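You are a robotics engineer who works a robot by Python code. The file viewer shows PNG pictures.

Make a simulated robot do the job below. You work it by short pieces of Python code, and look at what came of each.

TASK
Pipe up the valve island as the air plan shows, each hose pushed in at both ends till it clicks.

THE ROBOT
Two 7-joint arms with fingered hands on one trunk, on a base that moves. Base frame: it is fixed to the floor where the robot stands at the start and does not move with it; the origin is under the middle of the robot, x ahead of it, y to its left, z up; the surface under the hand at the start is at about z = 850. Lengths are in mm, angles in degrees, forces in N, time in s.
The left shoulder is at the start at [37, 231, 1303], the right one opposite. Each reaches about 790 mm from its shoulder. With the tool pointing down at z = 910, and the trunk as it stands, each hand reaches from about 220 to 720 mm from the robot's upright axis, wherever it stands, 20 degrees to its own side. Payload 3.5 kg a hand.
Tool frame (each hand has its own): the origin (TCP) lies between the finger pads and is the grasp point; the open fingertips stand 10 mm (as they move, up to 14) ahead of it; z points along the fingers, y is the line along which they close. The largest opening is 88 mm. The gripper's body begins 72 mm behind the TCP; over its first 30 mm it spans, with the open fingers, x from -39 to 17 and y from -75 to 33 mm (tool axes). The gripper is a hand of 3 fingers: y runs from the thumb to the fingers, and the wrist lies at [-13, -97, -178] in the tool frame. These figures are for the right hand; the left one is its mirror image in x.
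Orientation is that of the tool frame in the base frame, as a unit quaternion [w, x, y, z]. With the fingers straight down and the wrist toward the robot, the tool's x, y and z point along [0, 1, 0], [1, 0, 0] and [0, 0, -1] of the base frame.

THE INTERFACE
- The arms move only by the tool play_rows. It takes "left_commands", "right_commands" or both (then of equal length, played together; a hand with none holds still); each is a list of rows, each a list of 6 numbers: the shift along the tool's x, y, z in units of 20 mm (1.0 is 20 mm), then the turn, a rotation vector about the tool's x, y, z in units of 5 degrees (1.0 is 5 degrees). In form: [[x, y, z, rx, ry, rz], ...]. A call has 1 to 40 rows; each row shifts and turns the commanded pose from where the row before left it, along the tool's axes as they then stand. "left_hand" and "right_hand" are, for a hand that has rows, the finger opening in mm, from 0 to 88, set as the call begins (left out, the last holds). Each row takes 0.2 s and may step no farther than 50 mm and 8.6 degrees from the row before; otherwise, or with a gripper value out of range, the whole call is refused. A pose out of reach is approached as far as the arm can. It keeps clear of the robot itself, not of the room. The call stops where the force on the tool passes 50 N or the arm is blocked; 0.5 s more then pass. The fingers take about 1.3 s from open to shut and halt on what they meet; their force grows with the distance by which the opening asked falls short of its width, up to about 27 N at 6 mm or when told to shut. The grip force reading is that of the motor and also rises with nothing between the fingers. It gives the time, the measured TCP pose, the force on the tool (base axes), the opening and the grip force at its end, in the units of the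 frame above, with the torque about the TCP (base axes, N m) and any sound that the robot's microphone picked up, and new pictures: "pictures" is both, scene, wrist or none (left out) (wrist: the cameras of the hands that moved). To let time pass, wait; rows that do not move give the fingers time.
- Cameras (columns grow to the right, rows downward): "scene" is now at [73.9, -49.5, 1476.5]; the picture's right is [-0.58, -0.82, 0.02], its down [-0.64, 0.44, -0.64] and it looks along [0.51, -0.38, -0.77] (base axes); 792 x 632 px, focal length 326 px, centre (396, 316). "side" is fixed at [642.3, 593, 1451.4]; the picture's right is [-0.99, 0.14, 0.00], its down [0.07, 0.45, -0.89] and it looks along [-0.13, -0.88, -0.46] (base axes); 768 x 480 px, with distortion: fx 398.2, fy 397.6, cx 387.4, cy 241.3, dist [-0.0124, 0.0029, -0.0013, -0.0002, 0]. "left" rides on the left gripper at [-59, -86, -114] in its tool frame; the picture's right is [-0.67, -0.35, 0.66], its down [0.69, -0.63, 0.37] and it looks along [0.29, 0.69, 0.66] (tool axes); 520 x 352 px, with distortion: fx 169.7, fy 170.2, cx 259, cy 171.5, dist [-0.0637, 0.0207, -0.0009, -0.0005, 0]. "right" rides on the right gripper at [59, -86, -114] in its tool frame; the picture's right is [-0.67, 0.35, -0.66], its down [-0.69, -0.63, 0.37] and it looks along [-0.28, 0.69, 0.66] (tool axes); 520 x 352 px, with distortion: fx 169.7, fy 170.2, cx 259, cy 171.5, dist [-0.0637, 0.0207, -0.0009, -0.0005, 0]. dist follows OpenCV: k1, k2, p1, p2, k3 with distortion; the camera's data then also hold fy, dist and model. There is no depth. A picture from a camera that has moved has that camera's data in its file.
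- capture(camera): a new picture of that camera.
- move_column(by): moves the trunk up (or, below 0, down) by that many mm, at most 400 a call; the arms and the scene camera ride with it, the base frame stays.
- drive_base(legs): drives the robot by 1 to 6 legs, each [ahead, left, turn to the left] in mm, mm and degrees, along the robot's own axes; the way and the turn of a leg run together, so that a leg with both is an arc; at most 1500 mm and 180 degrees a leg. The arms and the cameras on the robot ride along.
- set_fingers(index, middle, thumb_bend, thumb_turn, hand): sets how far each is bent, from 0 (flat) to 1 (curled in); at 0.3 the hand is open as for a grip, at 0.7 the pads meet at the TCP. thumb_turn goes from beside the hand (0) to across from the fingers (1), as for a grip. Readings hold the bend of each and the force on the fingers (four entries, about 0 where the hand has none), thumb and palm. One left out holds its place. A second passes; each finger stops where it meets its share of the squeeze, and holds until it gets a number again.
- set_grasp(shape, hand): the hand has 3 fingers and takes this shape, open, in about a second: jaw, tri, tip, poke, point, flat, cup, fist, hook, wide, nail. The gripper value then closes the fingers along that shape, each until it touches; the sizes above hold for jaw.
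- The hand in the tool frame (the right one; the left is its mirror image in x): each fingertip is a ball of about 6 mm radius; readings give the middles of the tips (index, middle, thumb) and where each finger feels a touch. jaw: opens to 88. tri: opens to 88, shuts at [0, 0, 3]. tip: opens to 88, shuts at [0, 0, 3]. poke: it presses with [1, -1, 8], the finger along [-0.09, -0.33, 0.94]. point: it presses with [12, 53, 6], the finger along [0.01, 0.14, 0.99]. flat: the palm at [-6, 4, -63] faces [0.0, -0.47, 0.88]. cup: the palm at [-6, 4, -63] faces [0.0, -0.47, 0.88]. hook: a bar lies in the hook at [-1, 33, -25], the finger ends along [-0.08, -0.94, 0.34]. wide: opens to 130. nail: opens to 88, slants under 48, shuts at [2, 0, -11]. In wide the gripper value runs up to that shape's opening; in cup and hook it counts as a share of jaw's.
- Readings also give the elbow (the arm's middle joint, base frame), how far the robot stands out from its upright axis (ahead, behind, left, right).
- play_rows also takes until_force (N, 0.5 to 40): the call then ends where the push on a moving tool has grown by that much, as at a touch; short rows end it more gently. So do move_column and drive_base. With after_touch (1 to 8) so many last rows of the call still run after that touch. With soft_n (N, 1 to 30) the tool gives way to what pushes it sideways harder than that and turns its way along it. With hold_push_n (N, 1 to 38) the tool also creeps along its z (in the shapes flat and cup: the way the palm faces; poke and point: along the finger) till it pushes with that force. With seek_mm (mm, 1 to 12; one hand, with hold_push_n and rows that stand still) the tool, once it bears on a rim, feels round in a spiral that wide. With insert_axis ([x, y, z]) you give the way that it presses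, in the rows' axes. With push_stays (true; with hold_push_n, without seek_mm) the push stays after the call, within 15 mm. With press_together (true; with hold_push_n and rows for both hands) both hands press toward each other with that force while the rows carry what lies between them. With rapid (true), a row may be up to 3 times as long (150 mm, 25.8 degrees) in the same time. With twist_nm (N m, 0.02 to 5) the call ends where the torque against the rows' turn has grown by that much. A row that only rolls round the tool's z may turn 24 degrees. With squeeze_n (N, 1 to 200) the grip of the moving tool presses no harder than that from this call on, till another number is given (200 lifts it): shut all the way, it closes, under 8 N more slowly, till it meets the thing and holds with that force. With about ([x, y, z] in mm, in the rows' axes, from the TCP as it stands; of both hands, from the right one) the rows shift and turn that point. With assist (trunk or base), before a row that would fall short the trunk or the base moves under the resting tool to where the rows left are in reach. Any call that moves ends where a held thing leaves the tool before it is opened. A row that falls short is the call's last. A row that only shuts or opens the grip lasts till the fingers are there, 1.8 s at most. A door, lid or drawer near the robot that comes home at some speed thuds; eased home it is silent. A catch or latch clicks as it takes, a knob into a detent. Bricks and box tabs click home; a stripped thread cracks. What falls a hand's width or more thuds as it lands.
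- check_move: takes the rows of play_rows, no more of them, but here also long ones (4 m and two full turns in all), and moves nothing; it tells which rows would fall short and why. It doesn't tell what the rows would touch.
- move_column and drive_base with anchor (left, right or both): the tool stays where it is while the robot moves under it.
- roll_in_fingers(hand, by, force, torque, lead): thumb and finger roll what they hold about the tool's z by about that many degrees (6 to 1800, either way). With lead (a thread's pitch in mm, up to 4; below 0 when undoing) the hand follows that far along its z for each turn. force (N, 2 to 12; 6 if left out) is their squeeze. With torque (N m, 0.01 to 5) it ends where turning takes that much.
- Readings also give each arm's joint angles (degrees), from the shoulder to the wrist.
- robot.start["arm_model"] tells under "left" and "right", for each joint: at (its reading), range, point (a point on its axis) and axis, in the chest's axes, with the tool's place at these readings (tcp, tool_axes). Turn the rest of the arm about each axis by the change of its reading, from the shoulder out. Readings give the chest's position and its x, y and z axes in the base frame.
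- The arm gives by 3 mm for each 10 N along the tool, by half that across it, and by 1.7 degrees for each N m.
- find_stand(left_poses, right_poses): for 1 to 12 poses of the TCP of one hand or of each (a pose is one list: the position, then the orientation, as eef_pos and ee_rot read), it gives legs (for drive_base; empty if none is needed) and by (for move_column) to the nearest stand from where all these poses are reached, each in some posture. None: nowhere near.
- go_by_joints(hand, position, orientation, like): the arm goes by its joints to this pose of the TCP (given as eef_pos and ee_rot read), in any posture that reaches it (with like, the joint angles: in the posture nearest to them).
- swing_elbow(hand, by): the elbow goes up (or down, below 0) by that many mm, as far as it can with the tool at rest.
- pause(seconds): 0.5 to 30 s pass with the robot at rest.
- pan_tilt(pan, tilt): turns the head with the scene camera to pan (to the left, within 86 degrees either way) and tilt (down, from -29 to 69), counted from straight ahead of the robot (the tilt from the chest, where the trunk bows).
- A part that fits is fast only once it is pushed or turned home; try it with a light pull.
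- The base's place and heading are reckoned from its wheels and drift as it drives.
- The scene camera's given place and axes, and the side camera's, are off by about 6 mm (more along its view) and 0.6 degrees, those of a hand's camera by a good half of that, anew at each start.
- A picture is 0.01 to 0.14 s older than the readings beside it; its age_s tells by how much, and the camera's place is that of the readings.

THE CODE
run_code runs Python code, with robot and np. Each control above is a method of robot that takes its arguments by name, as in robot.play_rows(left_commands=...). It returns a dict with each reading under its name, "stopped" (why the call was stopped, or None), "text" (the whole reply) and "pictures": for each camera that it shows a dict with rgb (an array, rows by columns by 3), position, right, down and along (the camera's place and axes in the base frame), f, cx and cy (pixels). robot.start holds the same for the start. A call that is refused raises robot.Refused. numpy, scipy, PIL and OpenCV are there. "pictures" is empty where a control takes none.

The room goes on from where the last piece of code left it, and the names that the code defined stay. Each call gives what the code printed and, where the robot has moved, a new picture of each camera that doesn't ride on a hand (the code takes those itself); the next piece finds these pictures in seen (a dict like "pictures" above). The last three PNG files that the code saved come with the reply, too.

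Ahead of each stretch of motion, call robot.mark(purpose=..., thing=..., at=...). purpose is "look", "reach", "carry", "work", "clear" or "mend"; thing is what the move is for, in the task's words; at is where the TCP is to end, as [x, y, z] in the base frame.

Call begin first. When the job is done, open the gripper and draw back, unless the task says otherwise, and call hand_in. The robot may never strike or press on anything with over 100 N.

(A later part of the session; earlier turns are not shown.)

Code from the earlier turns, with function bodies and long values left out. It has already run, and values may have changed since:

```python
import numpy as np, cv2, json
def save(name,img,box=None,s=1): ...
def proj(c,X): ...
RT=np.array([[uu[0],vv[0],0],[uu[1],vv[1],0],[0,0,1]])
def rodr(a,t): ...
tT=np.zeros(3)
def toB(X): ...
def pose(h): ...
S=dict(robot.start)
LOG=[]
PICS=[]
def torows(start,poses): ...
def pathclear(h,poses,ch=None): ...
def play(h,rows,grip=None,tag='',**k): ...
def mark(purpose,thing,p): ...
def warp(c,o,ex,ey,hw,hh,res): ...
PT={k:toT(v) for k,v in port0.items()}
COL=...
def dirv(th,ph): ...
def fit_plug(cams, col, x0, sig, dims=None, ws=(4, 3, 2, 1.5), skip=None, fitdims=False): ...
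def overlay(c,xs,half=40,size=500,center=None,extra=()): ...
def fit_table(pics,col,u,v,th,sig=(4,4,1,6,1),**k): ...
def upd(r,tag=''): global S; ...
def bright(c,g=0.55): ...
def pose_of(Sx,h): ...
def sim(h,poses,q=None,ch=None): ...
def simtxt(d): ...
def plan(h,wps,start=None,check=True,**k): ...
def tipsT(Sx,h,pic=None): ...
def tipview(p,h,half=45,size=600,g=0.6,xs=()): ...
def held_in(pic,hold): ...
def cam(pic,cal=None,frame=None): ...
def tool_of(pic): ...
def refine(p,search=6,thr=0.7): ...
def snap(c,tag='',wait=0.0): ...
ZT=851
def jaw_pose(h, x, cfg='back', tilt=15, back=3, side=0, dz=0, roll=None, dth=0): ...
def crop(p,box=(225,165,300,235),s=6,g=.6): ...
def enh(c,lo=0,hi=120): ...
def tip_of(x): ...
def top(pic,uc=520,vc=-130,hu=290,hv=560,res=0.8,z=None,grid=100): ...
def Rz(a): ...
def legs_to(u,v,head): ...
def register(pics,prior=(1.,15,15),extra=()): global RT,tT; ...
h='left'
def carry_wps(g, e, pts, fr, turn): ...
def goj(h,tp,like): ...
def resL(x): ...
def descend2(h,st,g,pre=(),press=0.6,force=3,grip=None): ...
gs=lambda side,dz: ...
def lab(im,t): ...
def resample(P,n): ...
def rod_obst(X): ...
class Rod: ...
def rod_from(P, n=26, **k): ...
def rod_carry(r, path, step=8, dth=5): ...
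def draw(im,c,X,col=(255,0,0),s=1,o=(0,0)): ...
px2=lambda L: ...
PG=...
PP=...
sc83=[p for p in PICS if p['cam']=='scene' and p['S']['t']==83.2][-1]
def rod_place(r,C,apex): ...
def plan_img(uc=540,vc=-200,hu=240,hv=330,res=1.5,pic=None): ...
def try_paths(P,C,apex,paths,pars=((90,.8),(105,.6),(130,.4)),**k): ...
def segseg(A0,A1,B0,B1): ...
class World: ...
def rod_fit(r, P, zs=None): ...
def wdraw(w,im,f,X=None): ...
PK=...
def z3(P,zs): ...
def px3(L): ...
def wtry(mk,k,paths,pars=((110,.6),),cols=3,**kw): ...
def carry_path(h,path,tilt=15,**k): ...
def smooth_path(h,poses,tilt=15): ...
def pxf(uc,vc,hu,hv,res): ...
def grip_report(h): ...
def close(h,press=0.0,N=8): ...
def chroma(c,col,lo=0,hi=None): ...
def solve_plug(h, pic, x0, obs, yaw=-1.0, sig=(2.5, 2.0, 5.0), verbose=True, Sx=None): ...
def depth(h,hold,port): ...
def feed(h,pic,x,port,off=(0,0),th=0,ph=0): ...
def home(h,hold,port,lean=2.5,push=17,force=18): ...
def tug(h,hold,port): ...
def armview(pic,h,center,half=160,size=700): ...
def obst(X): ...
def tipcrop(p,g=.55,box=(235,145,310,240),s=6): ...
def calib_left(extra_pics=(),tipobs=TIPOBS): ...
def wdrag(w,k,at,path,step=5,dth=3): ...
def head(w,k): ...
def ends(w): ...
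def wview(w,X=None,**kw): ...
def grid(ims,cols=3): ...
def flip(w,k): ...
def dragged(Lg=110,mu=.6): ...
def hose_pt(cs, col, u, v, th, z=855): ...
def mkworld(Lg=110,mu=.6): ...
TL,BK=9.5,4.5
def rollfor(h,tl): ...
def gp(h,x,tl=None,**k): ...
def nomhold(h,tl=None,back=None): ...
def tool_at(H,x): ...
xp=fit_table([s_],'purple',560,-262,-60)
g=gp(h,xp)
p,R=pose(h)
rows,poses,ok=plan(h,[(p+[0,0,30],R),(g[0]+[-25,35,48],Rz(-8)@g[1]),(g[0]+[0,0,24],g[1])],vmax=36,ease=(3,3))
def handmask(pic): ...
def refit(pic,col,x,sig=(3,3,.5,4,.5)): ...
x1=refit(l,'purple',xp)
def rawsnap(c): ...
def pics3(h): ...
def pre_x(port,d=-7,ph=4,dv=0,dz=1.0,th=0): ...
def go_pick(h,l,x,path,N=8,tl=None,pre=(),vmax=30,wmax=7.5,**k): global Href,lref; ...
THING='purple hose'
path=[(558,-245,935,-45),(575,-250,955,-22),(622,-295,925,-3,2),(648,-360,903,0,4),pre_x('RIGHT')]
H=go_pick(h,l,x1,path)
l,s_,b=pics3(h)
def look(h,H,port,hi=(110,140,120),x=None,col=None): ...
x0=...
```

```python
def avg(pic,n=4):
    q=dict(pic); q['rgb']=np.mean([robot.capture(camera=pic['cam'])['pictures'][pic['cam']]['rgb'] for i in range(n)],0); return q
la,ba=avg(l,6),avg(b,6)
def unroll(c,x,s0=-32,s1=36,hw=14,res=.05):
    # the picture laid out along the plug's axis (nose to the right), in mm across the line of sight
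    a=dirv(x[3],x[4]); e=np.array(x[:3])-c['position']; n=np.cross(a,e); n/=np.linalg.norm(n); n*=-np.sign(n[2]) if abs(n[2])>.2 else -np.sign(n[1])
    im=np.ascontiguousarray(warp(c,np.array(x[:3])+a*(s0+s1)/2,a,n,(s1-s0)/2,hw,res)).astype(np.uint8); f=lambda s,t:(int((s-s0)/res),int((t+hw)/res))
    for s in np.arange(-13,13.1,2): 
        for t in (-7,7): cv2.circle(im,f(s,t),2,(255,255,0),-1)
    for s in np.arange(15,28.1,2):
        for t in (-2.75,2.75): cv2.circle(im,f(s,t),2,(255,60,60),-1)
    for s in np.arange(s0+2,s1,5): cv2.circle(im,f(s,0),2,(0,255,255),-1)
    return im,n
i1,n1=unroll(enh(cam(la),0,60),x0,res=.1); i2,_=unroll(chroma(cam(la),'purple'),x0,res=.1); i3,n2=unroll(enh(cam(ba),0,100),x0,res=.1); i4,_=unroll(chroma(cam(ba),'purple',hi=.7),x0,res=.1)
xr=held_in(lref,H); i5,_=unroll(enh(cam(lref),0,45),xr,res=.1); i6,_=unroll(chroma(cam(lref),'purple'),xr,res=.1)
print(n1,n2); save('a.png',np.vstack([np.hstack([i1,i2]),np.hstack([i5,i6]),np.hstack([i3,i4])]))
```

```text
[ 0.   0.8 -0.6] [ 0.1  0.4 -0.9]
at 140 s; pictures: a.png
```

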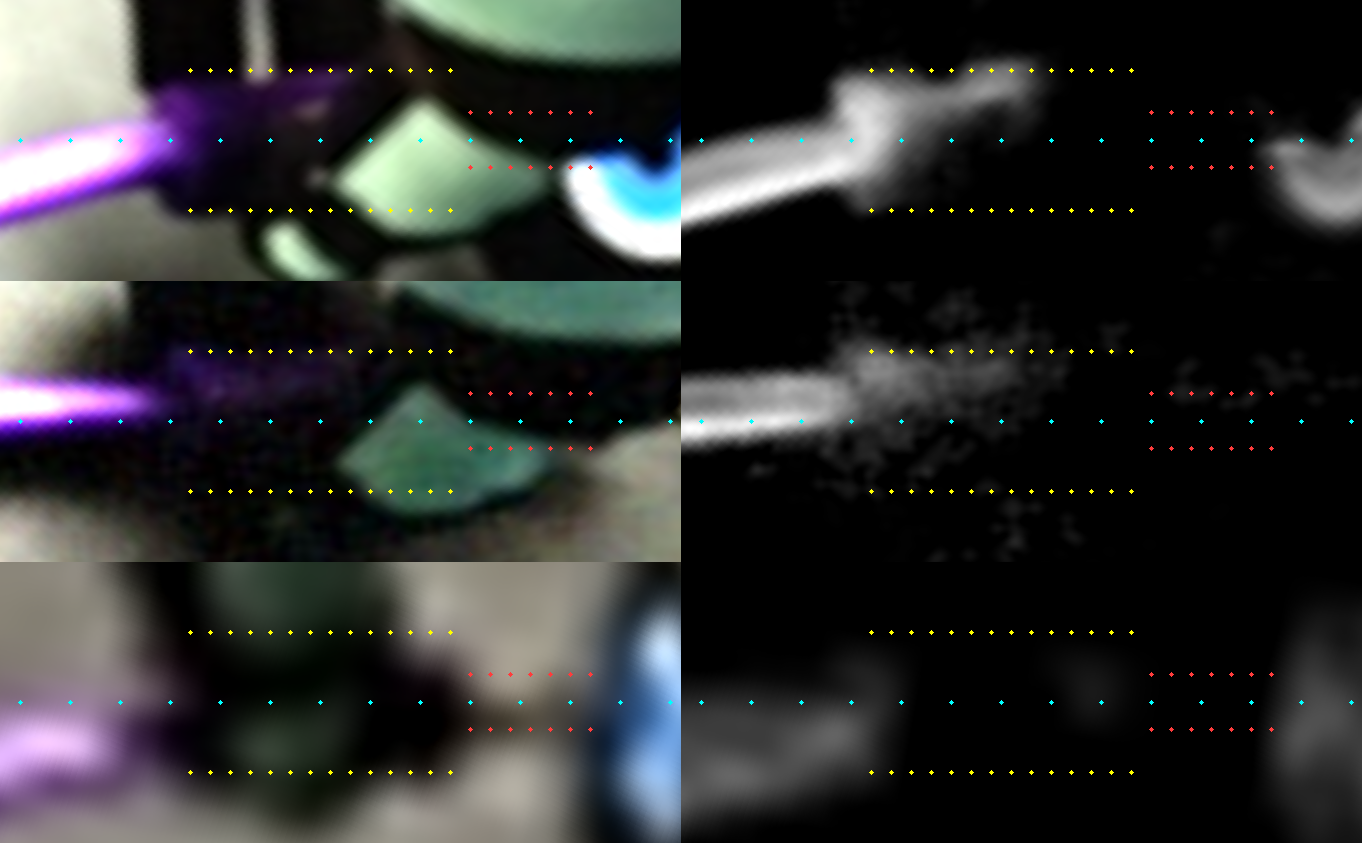

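```python
def rolled(st,x,ang):
    a=dirv(x[3],x[4]); Rr=rodr(a,np.radians(ang)); C=np.array(x[:3]); return C+Rr@(st[0]-C),Rr@st[1]
st=tool_of(l); xe=x0+[0,-1.2,-1.0,0,0]; poses=[rolled(st,xe,a_) for a_ in (-5,-12,-18,-21)]; d=sim(h,poses); print(simtxt(d),pathclear(h,poses))
mark('work',THING,poses[-1][0]); r=play(h,torows(st,poses)); grip_report(h)
l,s_,b=pics3(h); print(list(l['obs']),list(s_['obs'])); x0=look(h,H,'RIGHT',hi=(110,170,120))
```

```text
err 0.000 arm 40(row 0) hand 18 self 249 limit 40 q4min 71 q6min 37 dq 7 end [36, 52, -29, 72, -94, 37, 113] ((18, 'island', 0), (18, 'island', 0))
left T [ 667.8 -371.9  902.8] q [ 36.  52. -29.  71. -94.  38. 113.] elbow [ 468.   12. 1067.] F [-0.6  0.9  0.9] w 6.2 gf 8.0 t 141.3
   {'left_touch': [[-4.9, 6.2, 5.5], [12.2, 7.8, 9.1], [-0.5, -6.8, 4.5]], "left joints allow a turn about the tool's z of": [70.0, 0.0]}
  F [1.7, 2.0, 4.5] tips [[-4.3, 8.7, 3.6], [9.3, 10.1, 4.5], [1.0, -10.1, 2.5]] touch-tip [[-0.6, -2.5, 1.9], [2.9, -2.3, 4.6], [-1.5, 3.3, 2.0]]
['LEFT', 'RIGHT'] ['AIR', '1', '2', '3', '4', '5', '8', 'OUT', 'UP', 'LEFT']
nominal [ 672.9 -372.2  900.9    0.1    4.1] tip [-6.9  0.4  0.1]
at 142 s; pictures: scene, side, a.png, b.png
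```

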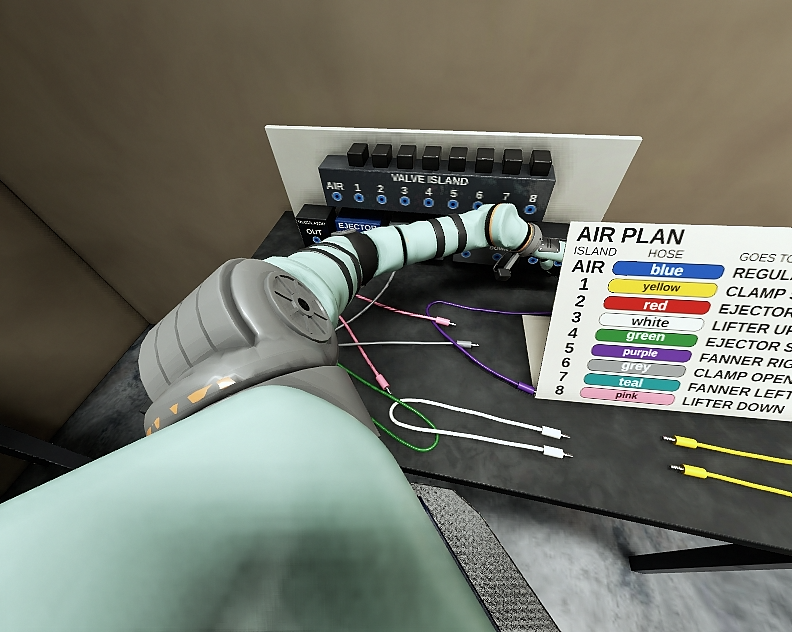

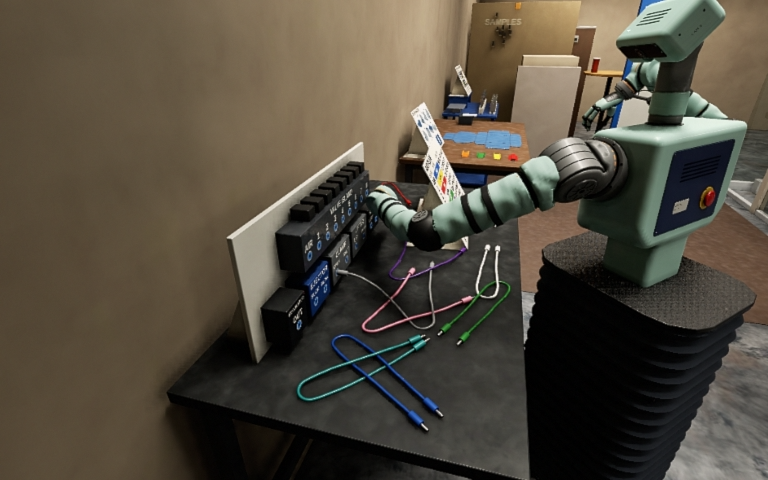

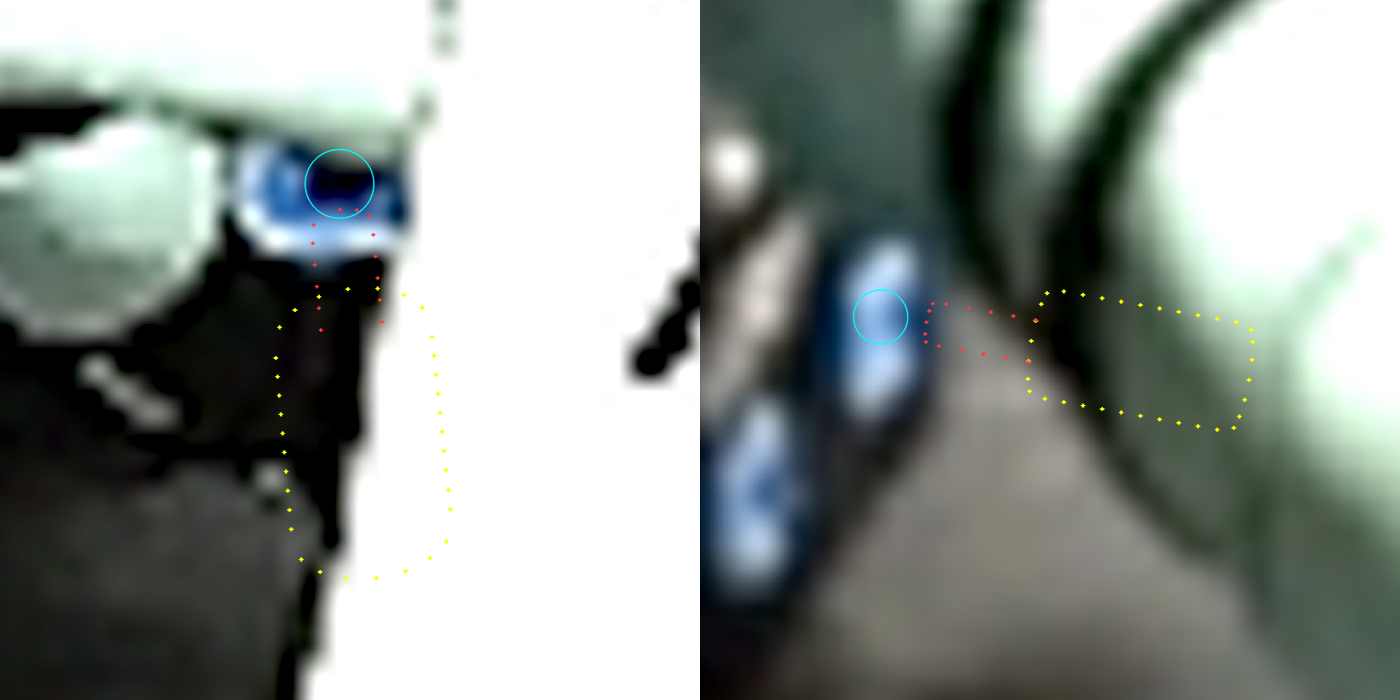

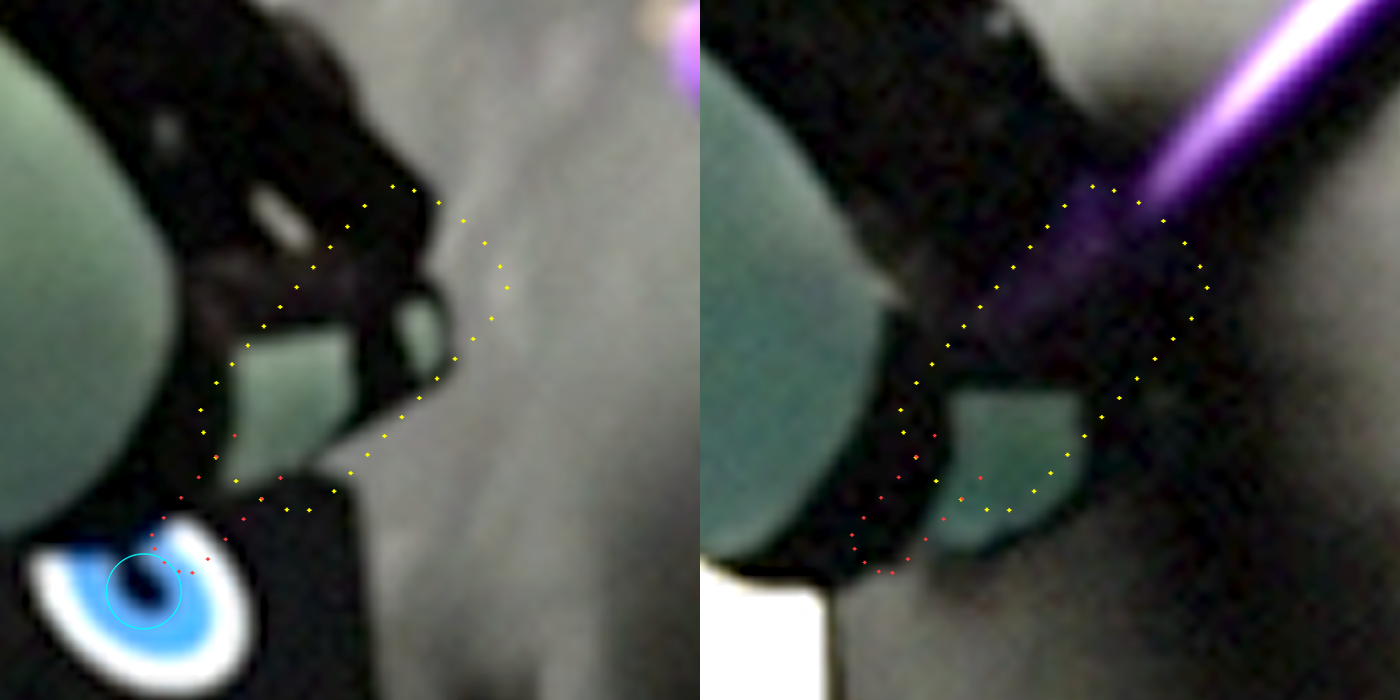

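```python
for i in range(7,23):
    Sx=LOG[i][1]; print(i,Sx['t'],Sx['right_shape'],'w',Sx['right_gripper_width'],'gf',Sx['right_grip_force'],Sx['right_bend'],Sx['right_fingertips'],Sx.get('right_touch'),Sx['right_finger forces'],pose_of(Sx,'right')[0].round(),(Sx['stopped'] or '')[:60])
np_=[p for p in PICS if p['S']['right_shape']=='nail']; print([(p['cam'],p['S']['t'],p['S']['right_gripper_width']) for p in np_])
ims=[]
for p in np_[:6]:
    if p['cam']=='right': ims.append(cv2.resize(crop(p,(170,110,370,290),3,.55),(600,540)))
    else:
        c=bright(cam(p)); q=dict(p['S']); RT_,tT_=p['frame']; X_=(np.array(q['right_eef_pos'])-tT_)@RT_; ims.append(overlay(c,[],90,600,center=X_+[0,0,30])[:540])
if ims: save('a.png',grid(ims,2))
```

```text
7 13.5 tip w 78.1 gf 0.1 [0.34, 0.93, 0.33, 0.99] [[0.6, 46.2, 3.6], [-8.7, -4.5, -38.8], [-1.6, -45.8, 3.3]] None [0.1, 0.0, 0.1, 0.0, 0.0, 0.0] [ 621. -203.  909.] 
8 15.5 tip w 19.1 gf 0.1 [0.63, 0.93, 0.62, 1.0] [[1.2, 12.8, 3.0], [-6.7, -3.1, -39.9], [0.6, -13.7, 1.8]] None [0.0, 0.0, 0.0, 0.1, 0.0, 0.0] [ 607. -209.  874.] 
9 17.2 tip w 29.8 gf 0.1 [0.56, 0.93, 0.57, 1.0] [[-0.5, 20.0, 2.7], [-6.7, -3.3, -39.3], [0.2, -21.6, 3.2]] [None, None, [2.7, -25.1, 9.8]] [0.1, 0.0, 0.0, 0.0, 2.3, 0.0] [ 605. -207.  874.] 
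10 20.8 tip w 30.0 gf 0.1 [0.57, 0.93, 0.57, 1.0] [[-0.5, 20.0, 2.7], [-6.7, -3.3, -39.3], [0.2, -21.6, 3.2]] None [0.0, 0.0, 0.1, 0.0, 0.3, 0.0] [ 604. -213.  860.] stopped in row 15 (right hand): the force on the tool change
11 22.1 tip w 8.6 gf 5.4 [0.65, 0.93, 0.65, 1.0] [[0.4, 10.5, 4.5], [-6.7, -3.0, -40.4], [0.0, -12.9, 2.7]] [[0.6, 6.9, 4.6], None, [-0.5, -8.1, 3.1]] [6.9, 0.1, 0.0, 0.1, 5.8, 0.0] [ 598. -209.  861.] 
12 23.3 tip w 11.3 gf 5.4 [0.66, 1.0, 0.64, 1.0] [[1.4, 9.8, 2.6], [-7.2, -3.1, -48.4], [0.0, -11.8, 1.6]] [[-0.1, 5.4, 2.9], None, [0.9, -8.3, 2.2]] [4.6, 0.0, 0.0, 0.0, 4.7, 0.0] [ 600. -209.  889.] 
13 24.4 tip w 8.3 gf 12.1 [0.66, 1.0, 0.66, 1.0] [[2.1, 10.3, 3.2], [-6.6, -1.9, -49.0], [0.4, -11.0, 2.7]] [[1.9, 6.0, 4.2], None, [0.9, -7.1, 3.2]] [10.6, 0.0, 0.0, 0.1, 10.3, 0.0] [ 600. -209.  889.] 
14 26.3 tip w 9.9 gf 12.3 [0.67, 1.0, 0.65, 1.0] [[0.5, 9.4, 3.5], [-6.6, -1.9, -49.0], [0.4, -11.8, 1.7]] [[1.2, 6.1, 2.6], None, [0.5, -8.7, 2.4]] [11.5, 0.0, 0.0, 0.0, 11.3, 0.0] [ 600. -209.  889.] 
15 27.4 tip w 9.9 gf 12.2 [0.67, 1.0, 0.65, 1.0] [[0.5, 9.4, 3.5], [-6.6, -1.9, -49.0], [0.4, -11.8, 1.7]] [[0.8, 5.9, 2.9], None, [0.9, -8.5, 3.1]] [11.6, 0.0, 0.0, 0.0, 11.2, 0.0] [ 600. -210.  906.] 
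16 32.0 tip w 7.6 gf 18.0 [0.74, 1.0, 0.77, 1.0] [[7.0, -2.8, -0.8], [-6.6, -1.9, -49.0], [-2.1, -0.2, -2.1]] None [0.1, 0.1, 0.0, 0.0, 0.1, 0.0] [ 655. -257.  921.] 
17 41.4 tip w 38.5 gf 0.1 [0.51, 0.93, 0.54, 1.0] [[0.1, 26.7, 4.4], [-7.5, -3.9, -40.0], [0.6, -26.2, 3.5]] None [0.0, 0.0, 0.0, 0.1, 0.1, 0.1] [ 462. -225.  912.] 
18 42.3 nail w 82.3 gf 0.1 [0.31, 0.93, 0.3, 0.97] [[-0.2, 48.7, 2.0], [-7.5, -3.9, -40.0], [-0.7, -49.9, 1.1]] None [0.0, 0.0, 0.0, 0.0, 0.0, 0.1] [ 462. -225.  912.] 
19 44.2 nail w 26.8 gf 0.1 [0.7, 0.93, 0.5, 1.0] [[1.2, 18.6, -10.5], [-7.3, -2.7, -38.7], [2.4, -20.9, -10.3]] None [0.1, 0.0, 0.0, 0.0, 0.0, 0.0] [ 462. -226.  878.] 
20 45.3 nail w 26.3 gf 0.1 [0.7, 0.93, 0.5, 1.0] [[1.2, 18.6, -10.5], [-7.3, -2.7, -38.7], [1.7, -18.5, -10.9]] None [0.0, 0.0, 0.1, 0.0, 0.1, 0.1] [ 460. -221.  890.] 
21 46.2 jaw w 82.1 gf 0.0 [0.3, 0.34, 0.33, 0.97] [[5.6, 48.6, 1.4], [-9.0, 45.2, 4.5], [1.2, -48.4, 2.1]] None [0.0, 0.0, 0.0, 0.1, 0.0, 0.0] [ 460. -221.  890.] 
22 49.3 jaw w 22.0 gf 0.0 [0.59, 0.59, 0.6, 1.0] [[5.4, 18.9, 3.8], [-8.3, 17.5, 3.5], [-0.2, -19.3, 2.8]] None [0.0, 0.1, 0.1, 0.1, 0.0, 0.0] [ 462. -222.  867.] 
[('right', 42.3, 82.3), ('right', 44.2, 26.8), ('side', 44.2, 26.8)]
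at 142 s; pictures: a.png
```

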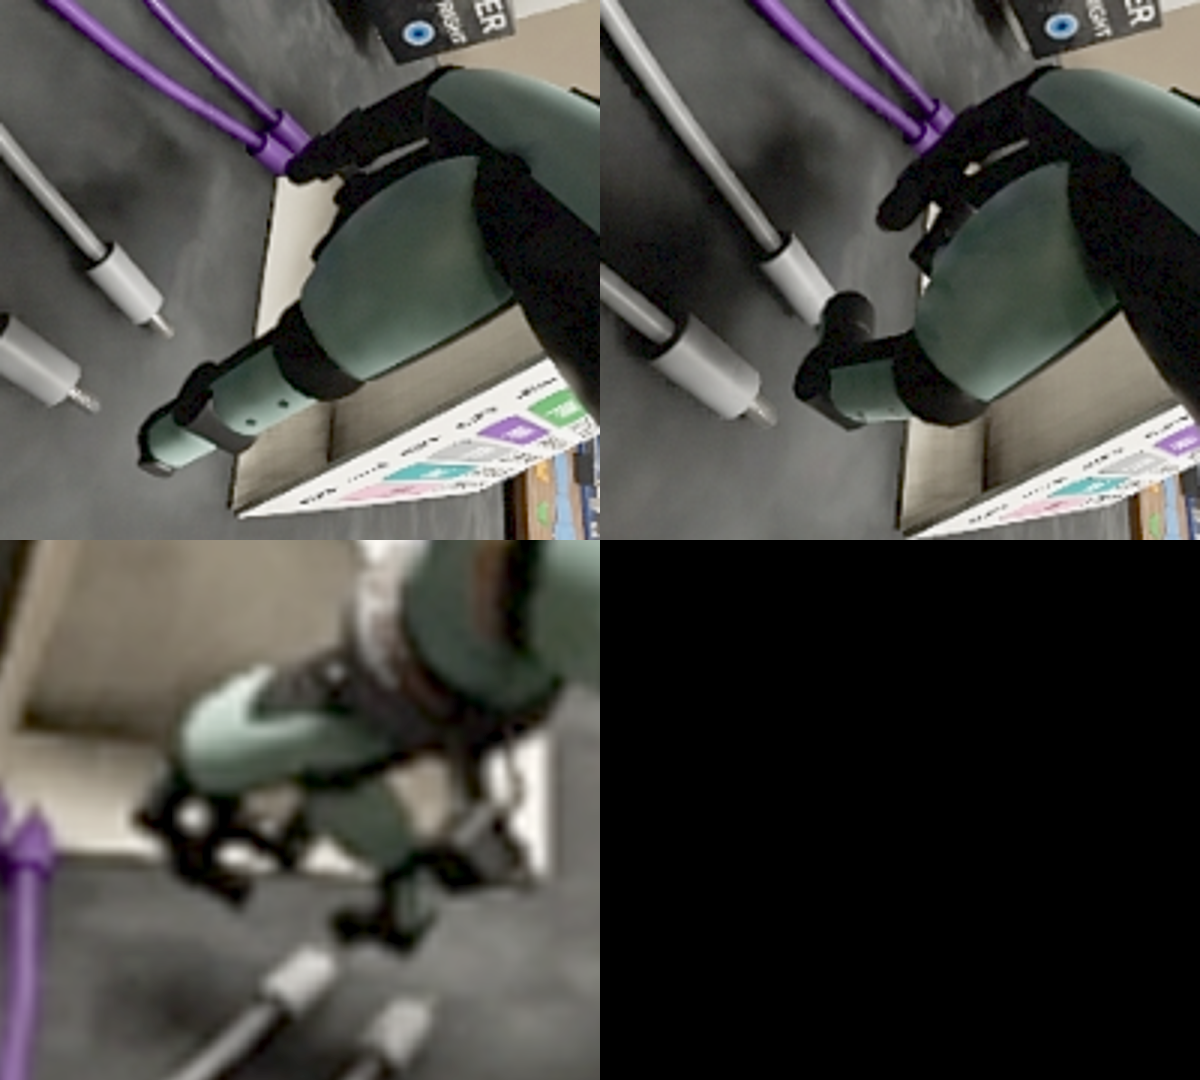

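```python
l,s_,b=pics3(h)
save('a.png',top(s_,uc=490,vc=-170,hu=200,hv=250,res=0.38,grid=50)); save('b.png',np.hstack([top(l,uc=580,vc=-330,hu=150,hv=150,res=.45,grid=50),top(b,uc=540,vc=-130,hu=150,hv=170,res=.45,grid=50)]))
```

```text
at 142 s; pictures: a.png, b.png
```

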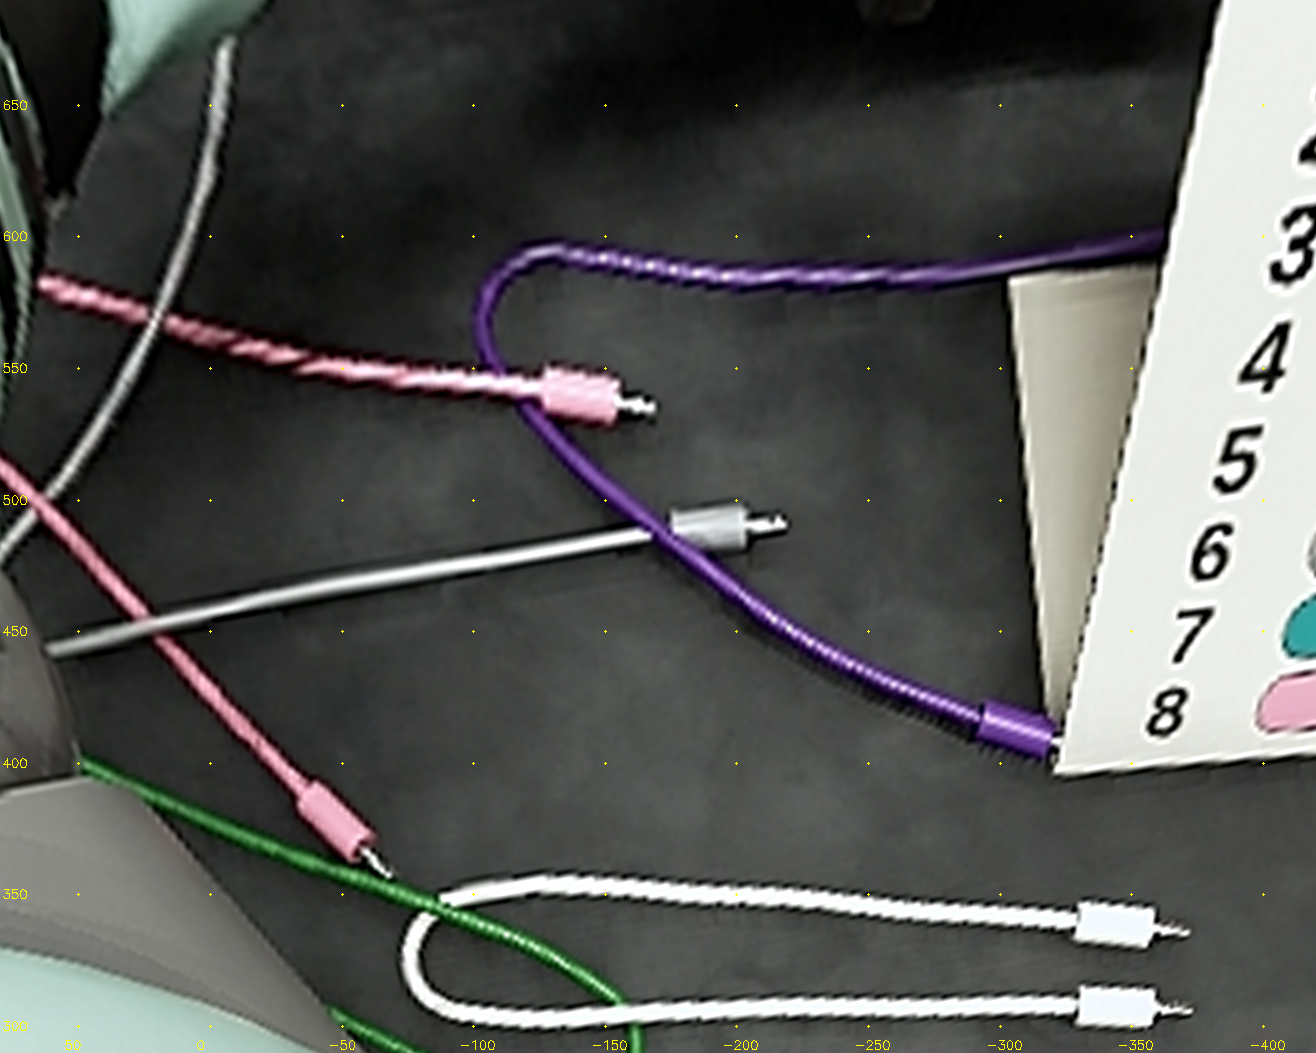

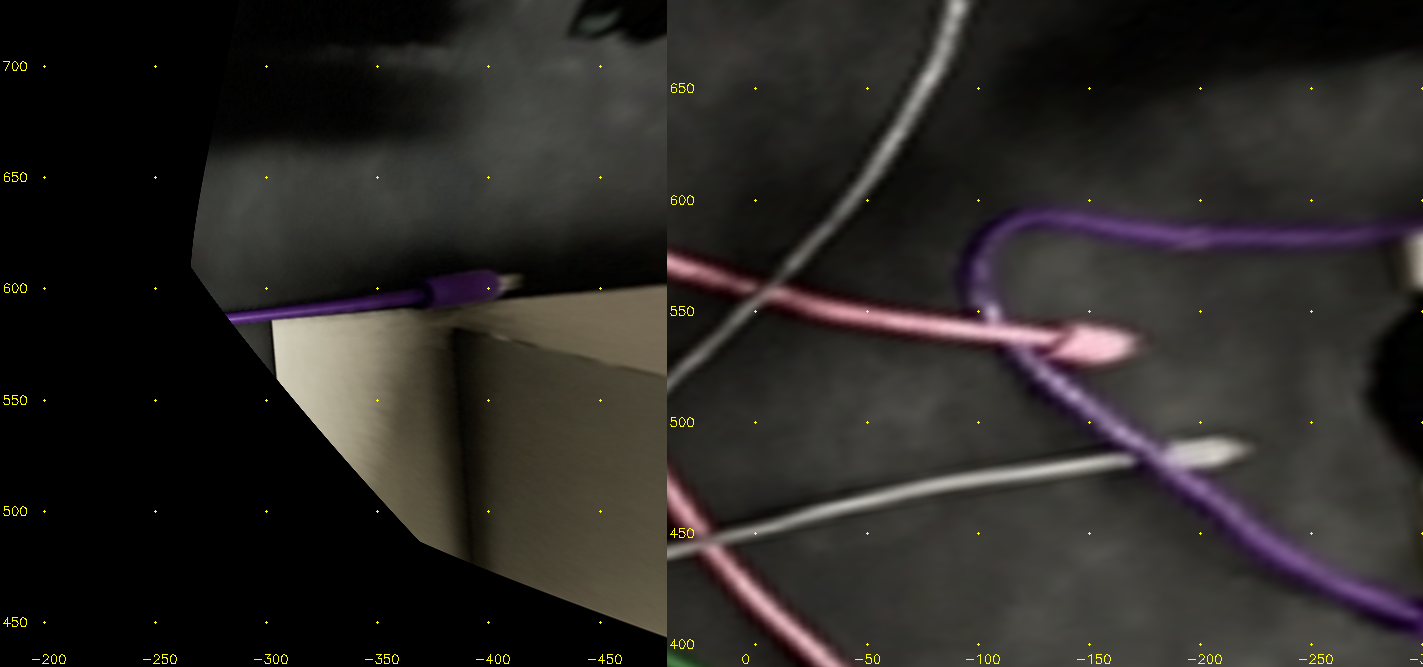

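```python
q3=pxf(490,-170,200,250,.38)
CPU=[(598.5,-375,858)]+q3([(1160,238,4),(1010,265,3),(800,275,3),(650,265,4),(550,250,5),(500,275,5),(485,330,4),(515,395,3),(585,475,6),(665,540,10),(780,625,5),(880,682,3),(980,718,7)])
CPK=q3([(542,388,8.5),(505,385,9.3),(380,372,4),(250,347,3),(155,320,3),(40,287,3)])+[(592,95,856),(596,118,858),(580,135,859),(555,128,860),(528,98,860.5)]+q3([(45,505,9.5),(152,625,9),(240,722,4),(305,790,7)])
CGR=[(681,-21,903),(640,-14,897),(600,2,885),(565,22,873),(530,42,861),(497,66,854),(480,82,854),(460,85,855),(445,72,855),(443,52,854),(452,22,854),(465,-45,854),(478,-120,854),(489,-176,858)]
def mkworld(Lg=110,mu=.6):
    pu=rod_fit(rod_from(PP[::-1],Lg=Lg,mu=mu),CPU); pk=rod_fit(rod_from(PK,Lg=Lg,mu=mu),CPK); gr=rod_fit(rod_from(PG,Lg=Lg,mu=mu),CGR)
    w=World(dict(purple=pu,pink=pk,grey=gr),dict(grey=(PT['OPEN']+[-1,0,0],Rz(180))))
    for i in range(10): w.step()
    return w
print(ends(mkworld()))
E2=[(650,-238,904,0),(694,-241,903,0)]
paths=[[(540,-141,885,-99),(585,-200,900,-50)]+E2,[(540,-141,885,-99),(490,-200,900,-90),(540,-250,905,-30)]+E2]
save('a.png',wtry(mkworld,'pink',paths,pars=((100,.7),(115,.6),(130,.4)),pic=sc83,uc=490,vc=-130))
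```

```text
{'purple': [[600, -382, 858, -75], [419, -308, 859, -108]], 'pink': [[546, -138, 867, -97], [378, -45, 858, -138]], 'grey': [[694, -21, 903, 0], [488, -191, 858, -82]]}
{'purple': [421, -311, 858, -111], 'pink': [358, -46, 858, -151], 'grey': [489, -191, 858, -83]} M/1e3 max [ 1.  9. 22.] end [ 1.  8. 19.] 2
{'purple': [423, -314, 859, -116], 'pink': [346, -49, 858, -164], 'grey': [491, -192, 858, -82]} M/1e3 max [ 2. 11. 30.] end [ 2. 10. 27.] 2
{'purple': [425, -315, 859, -119], 'pink': [327, -61, 858, -173], 'grey': [494, -194, 858, -80]} M/1e3 max [ 2. 12. 40.] end [ 1. 11. 39.] 2
{'purple': [422, -312, 858, -113], 'pink': [344, -43, 858, -159], 'grey': [490, -192, 858, -83]} M/1e3 max [ 1.  9. 20.] end [ 1.  8. 19.] 2
{'purple': [424, -316, 859, -118], 'pink': [330, -46, 858, -171], 'grey': [492, -193, 858, -82]} M/1e3 max [ 2. 11. 29.] end [ 1. 10. 27.] 2
{'purple': [428, -318, 859, -119], 'pink': [310, -58, 858, -176], 'grey': [496, -197, 858, -78]} M/1e3 max [ 2. 12. 41.] end [ 1. 11. 40.] 2
at 142 s; pictures: a.png
```

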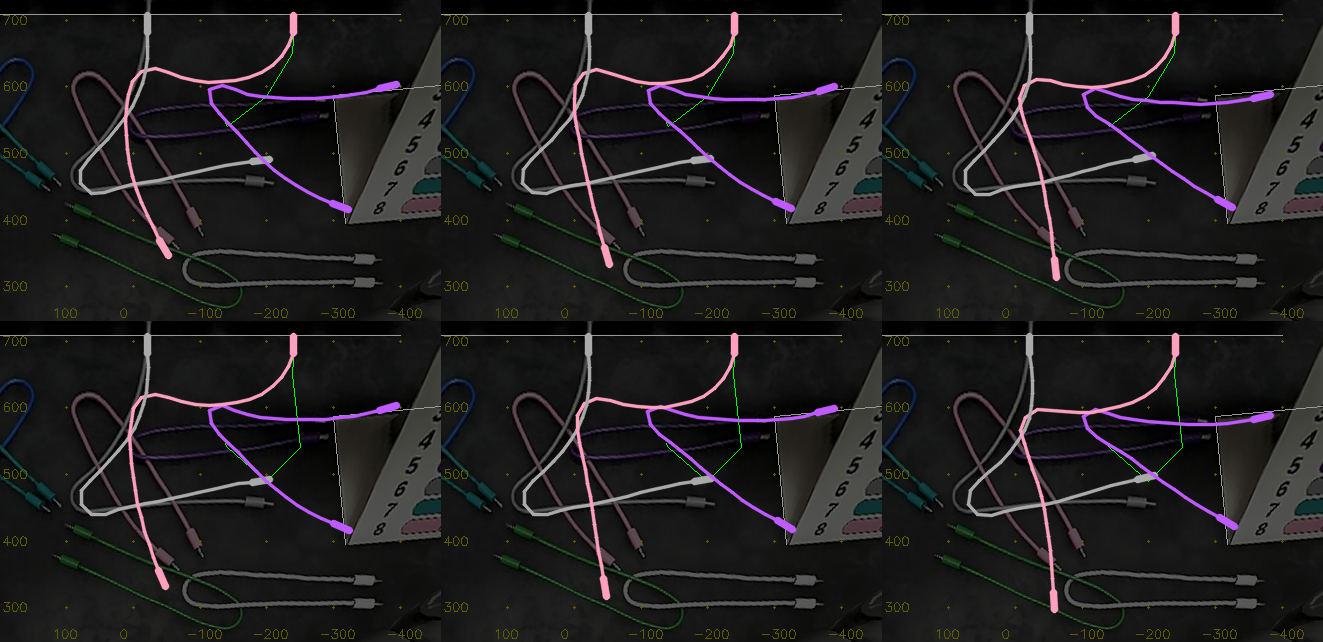

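```python
TL,BK=4,5
def rollfor(h,tl): return (1 if h=='right' else -1)*(0.23*tl-0.9)
s2=snap('scene'); xp=fit_plug([cam(s_),cam(s2),cam(b)],'pink',[540,-141,859,-99,-2],(4,4,1.5,6,3)); print(xp)
g=gp(h,xp,back=-4,side=1); p,R=pose(h); H0=nomhold(h)
wps=[(p+[-25,12,8],R),tool_at(H0,(600,-262,935,-18,6)),tool_at(H0,(545,-180,925,-75,0)),(g[0]+[0,0,24],g[1])]
rows,poses,ok=plan(h,wps,vmax=40,wmax=8.3,ease=(2,3))
THING='pink hose'
if ok:
    mark('reach',THING,g[0]); r=play(h,rows,grip=23,squeeze_n=6)
    mark('look','LIFTER DOWN port',pose(h)[0]); r=upd(robot.pan_tilt(pan=36,tilt=49))
    l,s_,b=pics3(h); x1=refit(l,'pink',xp,(3,3,1,4,2)); print(x1)
    save('a.png',np.hstack([tipview(l,h,50,700,xs=[x1]),tipview(s_,h,50,700,xs=[x1])]))
```

```text
[ 533.2 -142.8  861.3 -101.1   -1.     7.    26. ]
17 rows; every row is in reach | err 0.000 arm 43(row 12) hand 23 self 253 limit 49 q4min 74 q6min 37 dq 11 end [45, 76, -59, 86, -100, 109, 13] (24, 'island', 0)
left T [ 531.  -145.5  885.2] q [ 45.  76. -60.  86. -99. 109.  12.] elbow [ 490.   69. 1173.] F [-0.4 -0.1 -0.6] w 23.0 gf 0.0 t 145.5
   {"left joints allow a turn about the tool's z of": [140.0, -100.0]}
[ 537.8 -137.5  865.6  -95.1   -1.8    7.    26. ]
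at 147 s; pictures: scene, side, a.png
```

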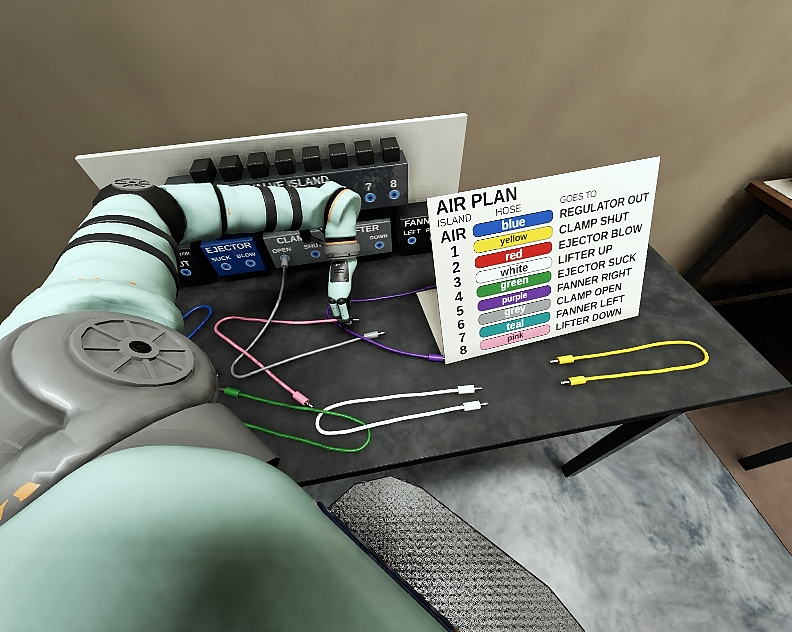

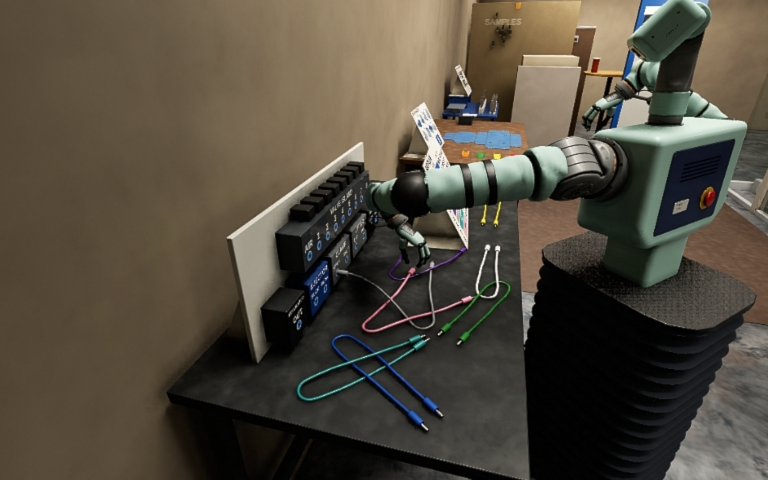

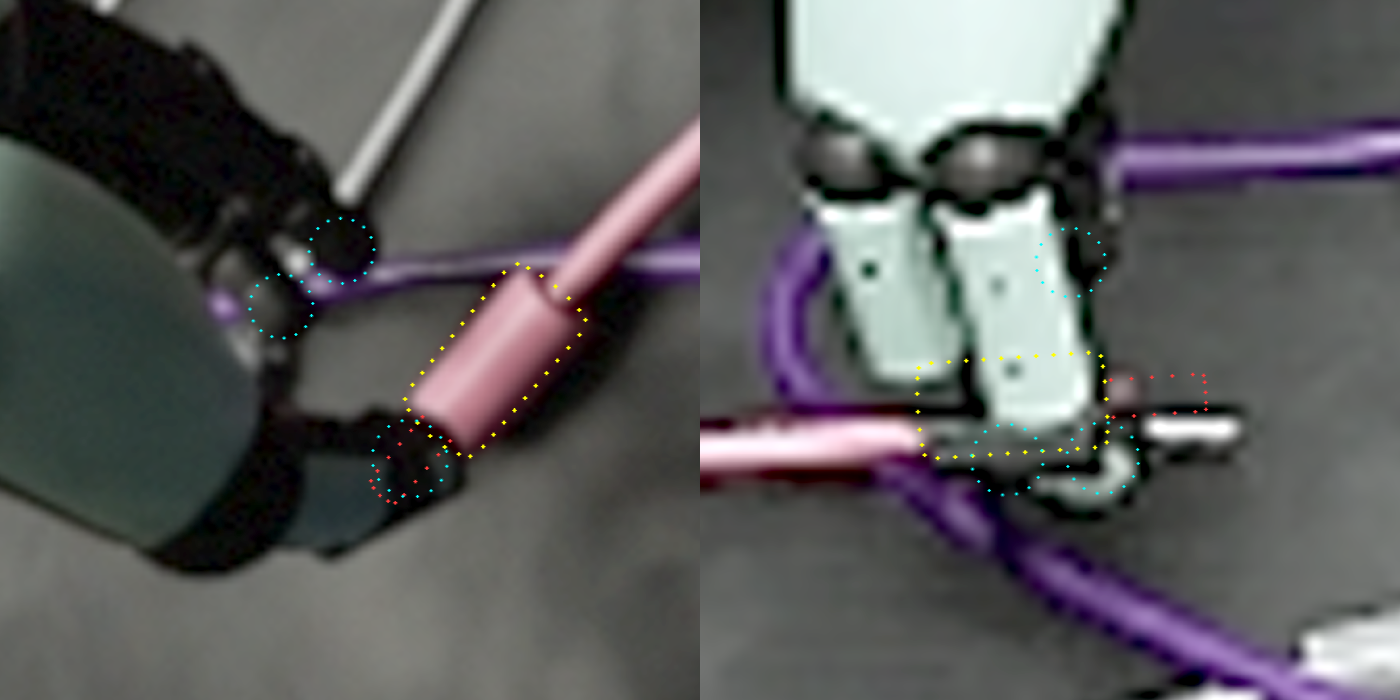

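```python
COL['pink']=None
x2=fit_plug([cam(l),cam(s2),cam(b)],'pink',[534,-141,861,-99,-2],(4,4,4,6,6),skip=handmask(l),ws=(4,3,2,1.5,1.5)); print(x2)
save('a.png',np.hstack([overlay(cam(l),[x2],35,460),overlay(cam(s2),[x2],35,460),overlay(cam(b),[x2],35,460)]))
```

```text
[ 535.  -141.4  860.8  -97.6   -6.7    7.    26. ]
at 147 s; pictures: a.png
```

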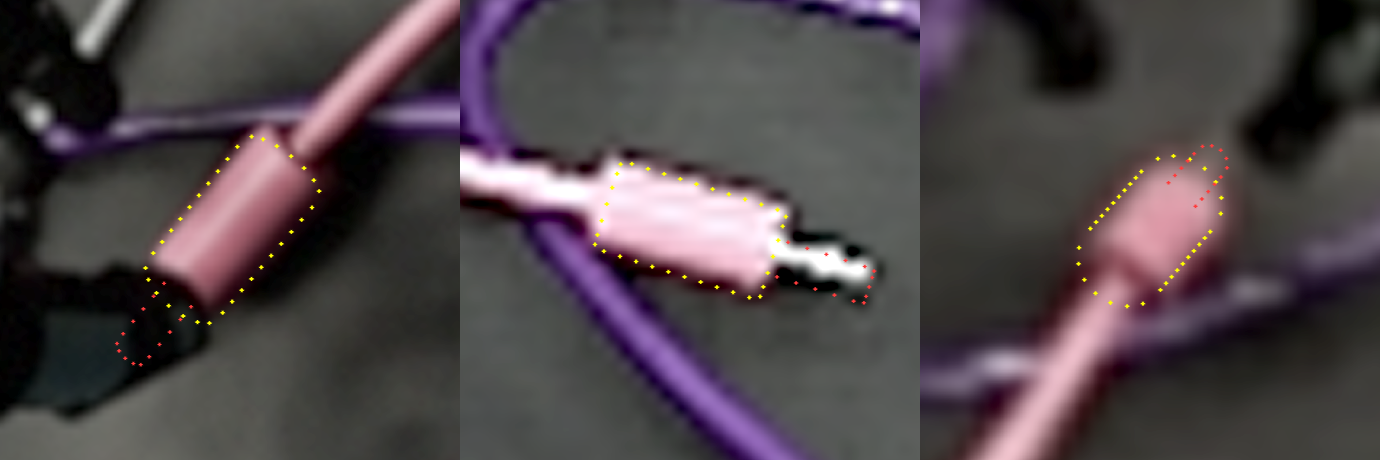

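```python
xg=x2.copy(); g=gp(h,xg,side=1.0)
pre=[gp(h,xg,back=-7,side=3,dz=8)[0],gp(h,xg,back=-7,side=3,dz=1.6)[0],gp(h,xg,back=BK,side=2,dz=1.6)[0]]
def descend2(h,st,g,pre=(),press=0.6,force=3,grip=None):
    ps=[]; p=st[0]; pre=list(pre) or [g[0]+[0,0,6]]
    for w in pre+[g[0]+[0,0,min(2,pre[-1][2]-g[0][2])]]:
        n=int(np.ceil(np.linalg.norm(w-p)/5-1e-6)); ps+=[p+(w-p)*(i+1)/n for i in range(n)]; p=w
    ps+=[g[0]+[0,0,z] for z in (0.6,-.6,-1.8,-3,-4.2,-5.4)]
    rows=torows(st,[(x,g[1]) for x in ps])+[[float(v) for v in g[1].T@[0,0,-press]/20]+[0,0,0]]
    return play(h,rows,until_force=force,after_touch=1,grip=grip)
descend2(h,tool_of(l),g,pre=pre,press=1.3); grip_report(h); print(g[0])
if pose(h)[0][2]<g[0][2]+2:
    okc=close(h,N=6); lref,sref,bref=pics3(h)
    x3=fit_plug([cam(lref)],'pink',x2[:5],(2,2,2,4,5),skip=handmask(lref),ws=(4,3,2,1.5,1.5)); print(x3,tipsT(S,h,lref)[0])
    save('a.png',np.hstack([tipview(lref,h,35,700,xs=[x3]),tipview(bref,h,45,700,xs=[x3])]))
```

```text
left T [ 537.4 -137.1  860.9] q [ 43.  75. -60.  83. -98. 106.  13.] elbow [ 487.   70. 1156.] F [ 1.4 -0.2  1.8] w 23.6 gf 0.0 t 150.6
   {'left_touch': [[-7.9, 17.7, 10.1], None, None], "left joints allow a turn about the tool's z of": [140.0, -100.0], 'a touch in row 15; it went on from row 17': ''}
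  F [1.0, 0.0, 0.1] tips [[-4.9, 17.2, 2.7], [8.9, 17.7, 2.8], [0.4, -18.1, 2.3]] touch-tip [[-3.0, 0.5, 7.4], None, None]
[ 535.9 -136.3  861.2]
left T [ 537.1 -137.   861.4] q [ 43.  75. -60.  83. -98. 106.  13.] elbow [ 490.   66. 1159.] F [-1.2  1.   3.3] w 6.7 gf 5.3 t 151.7
   {'left_mean force': [-0.97, 0.11, 3.05], 'left_touch': [[-6.8, 7.6, 6.5], [6.0, 6.1, 3.1], [0.7, -7.2, 3.2]], 'right_mean force': [-0.08, -0.03, 0.15], "left joints allow a turn about the tool's z of": [140.0, -100.0]}
  F [7.5, 1.4, 5.7] tips [[-5.0, 9.9, 3.3], [8.4, 8.6, 3.3], [-0.2, -12.1, 3.0]] touch-tip [[-1.8, -2.3, 3.2], [-2.4, -2.5, -0.2], [0.9, 4.9, 0.2]]
[ 535.1 -140.6  860.4  -97.9   -6.     7.    26. ] [[ 527.5 -130.1  857.5]
 [ 526.9 -143.6  858.4]
 [ 548.6 -137.9  858. ]]
at 152 s; pictures: scene, side, a.png
```

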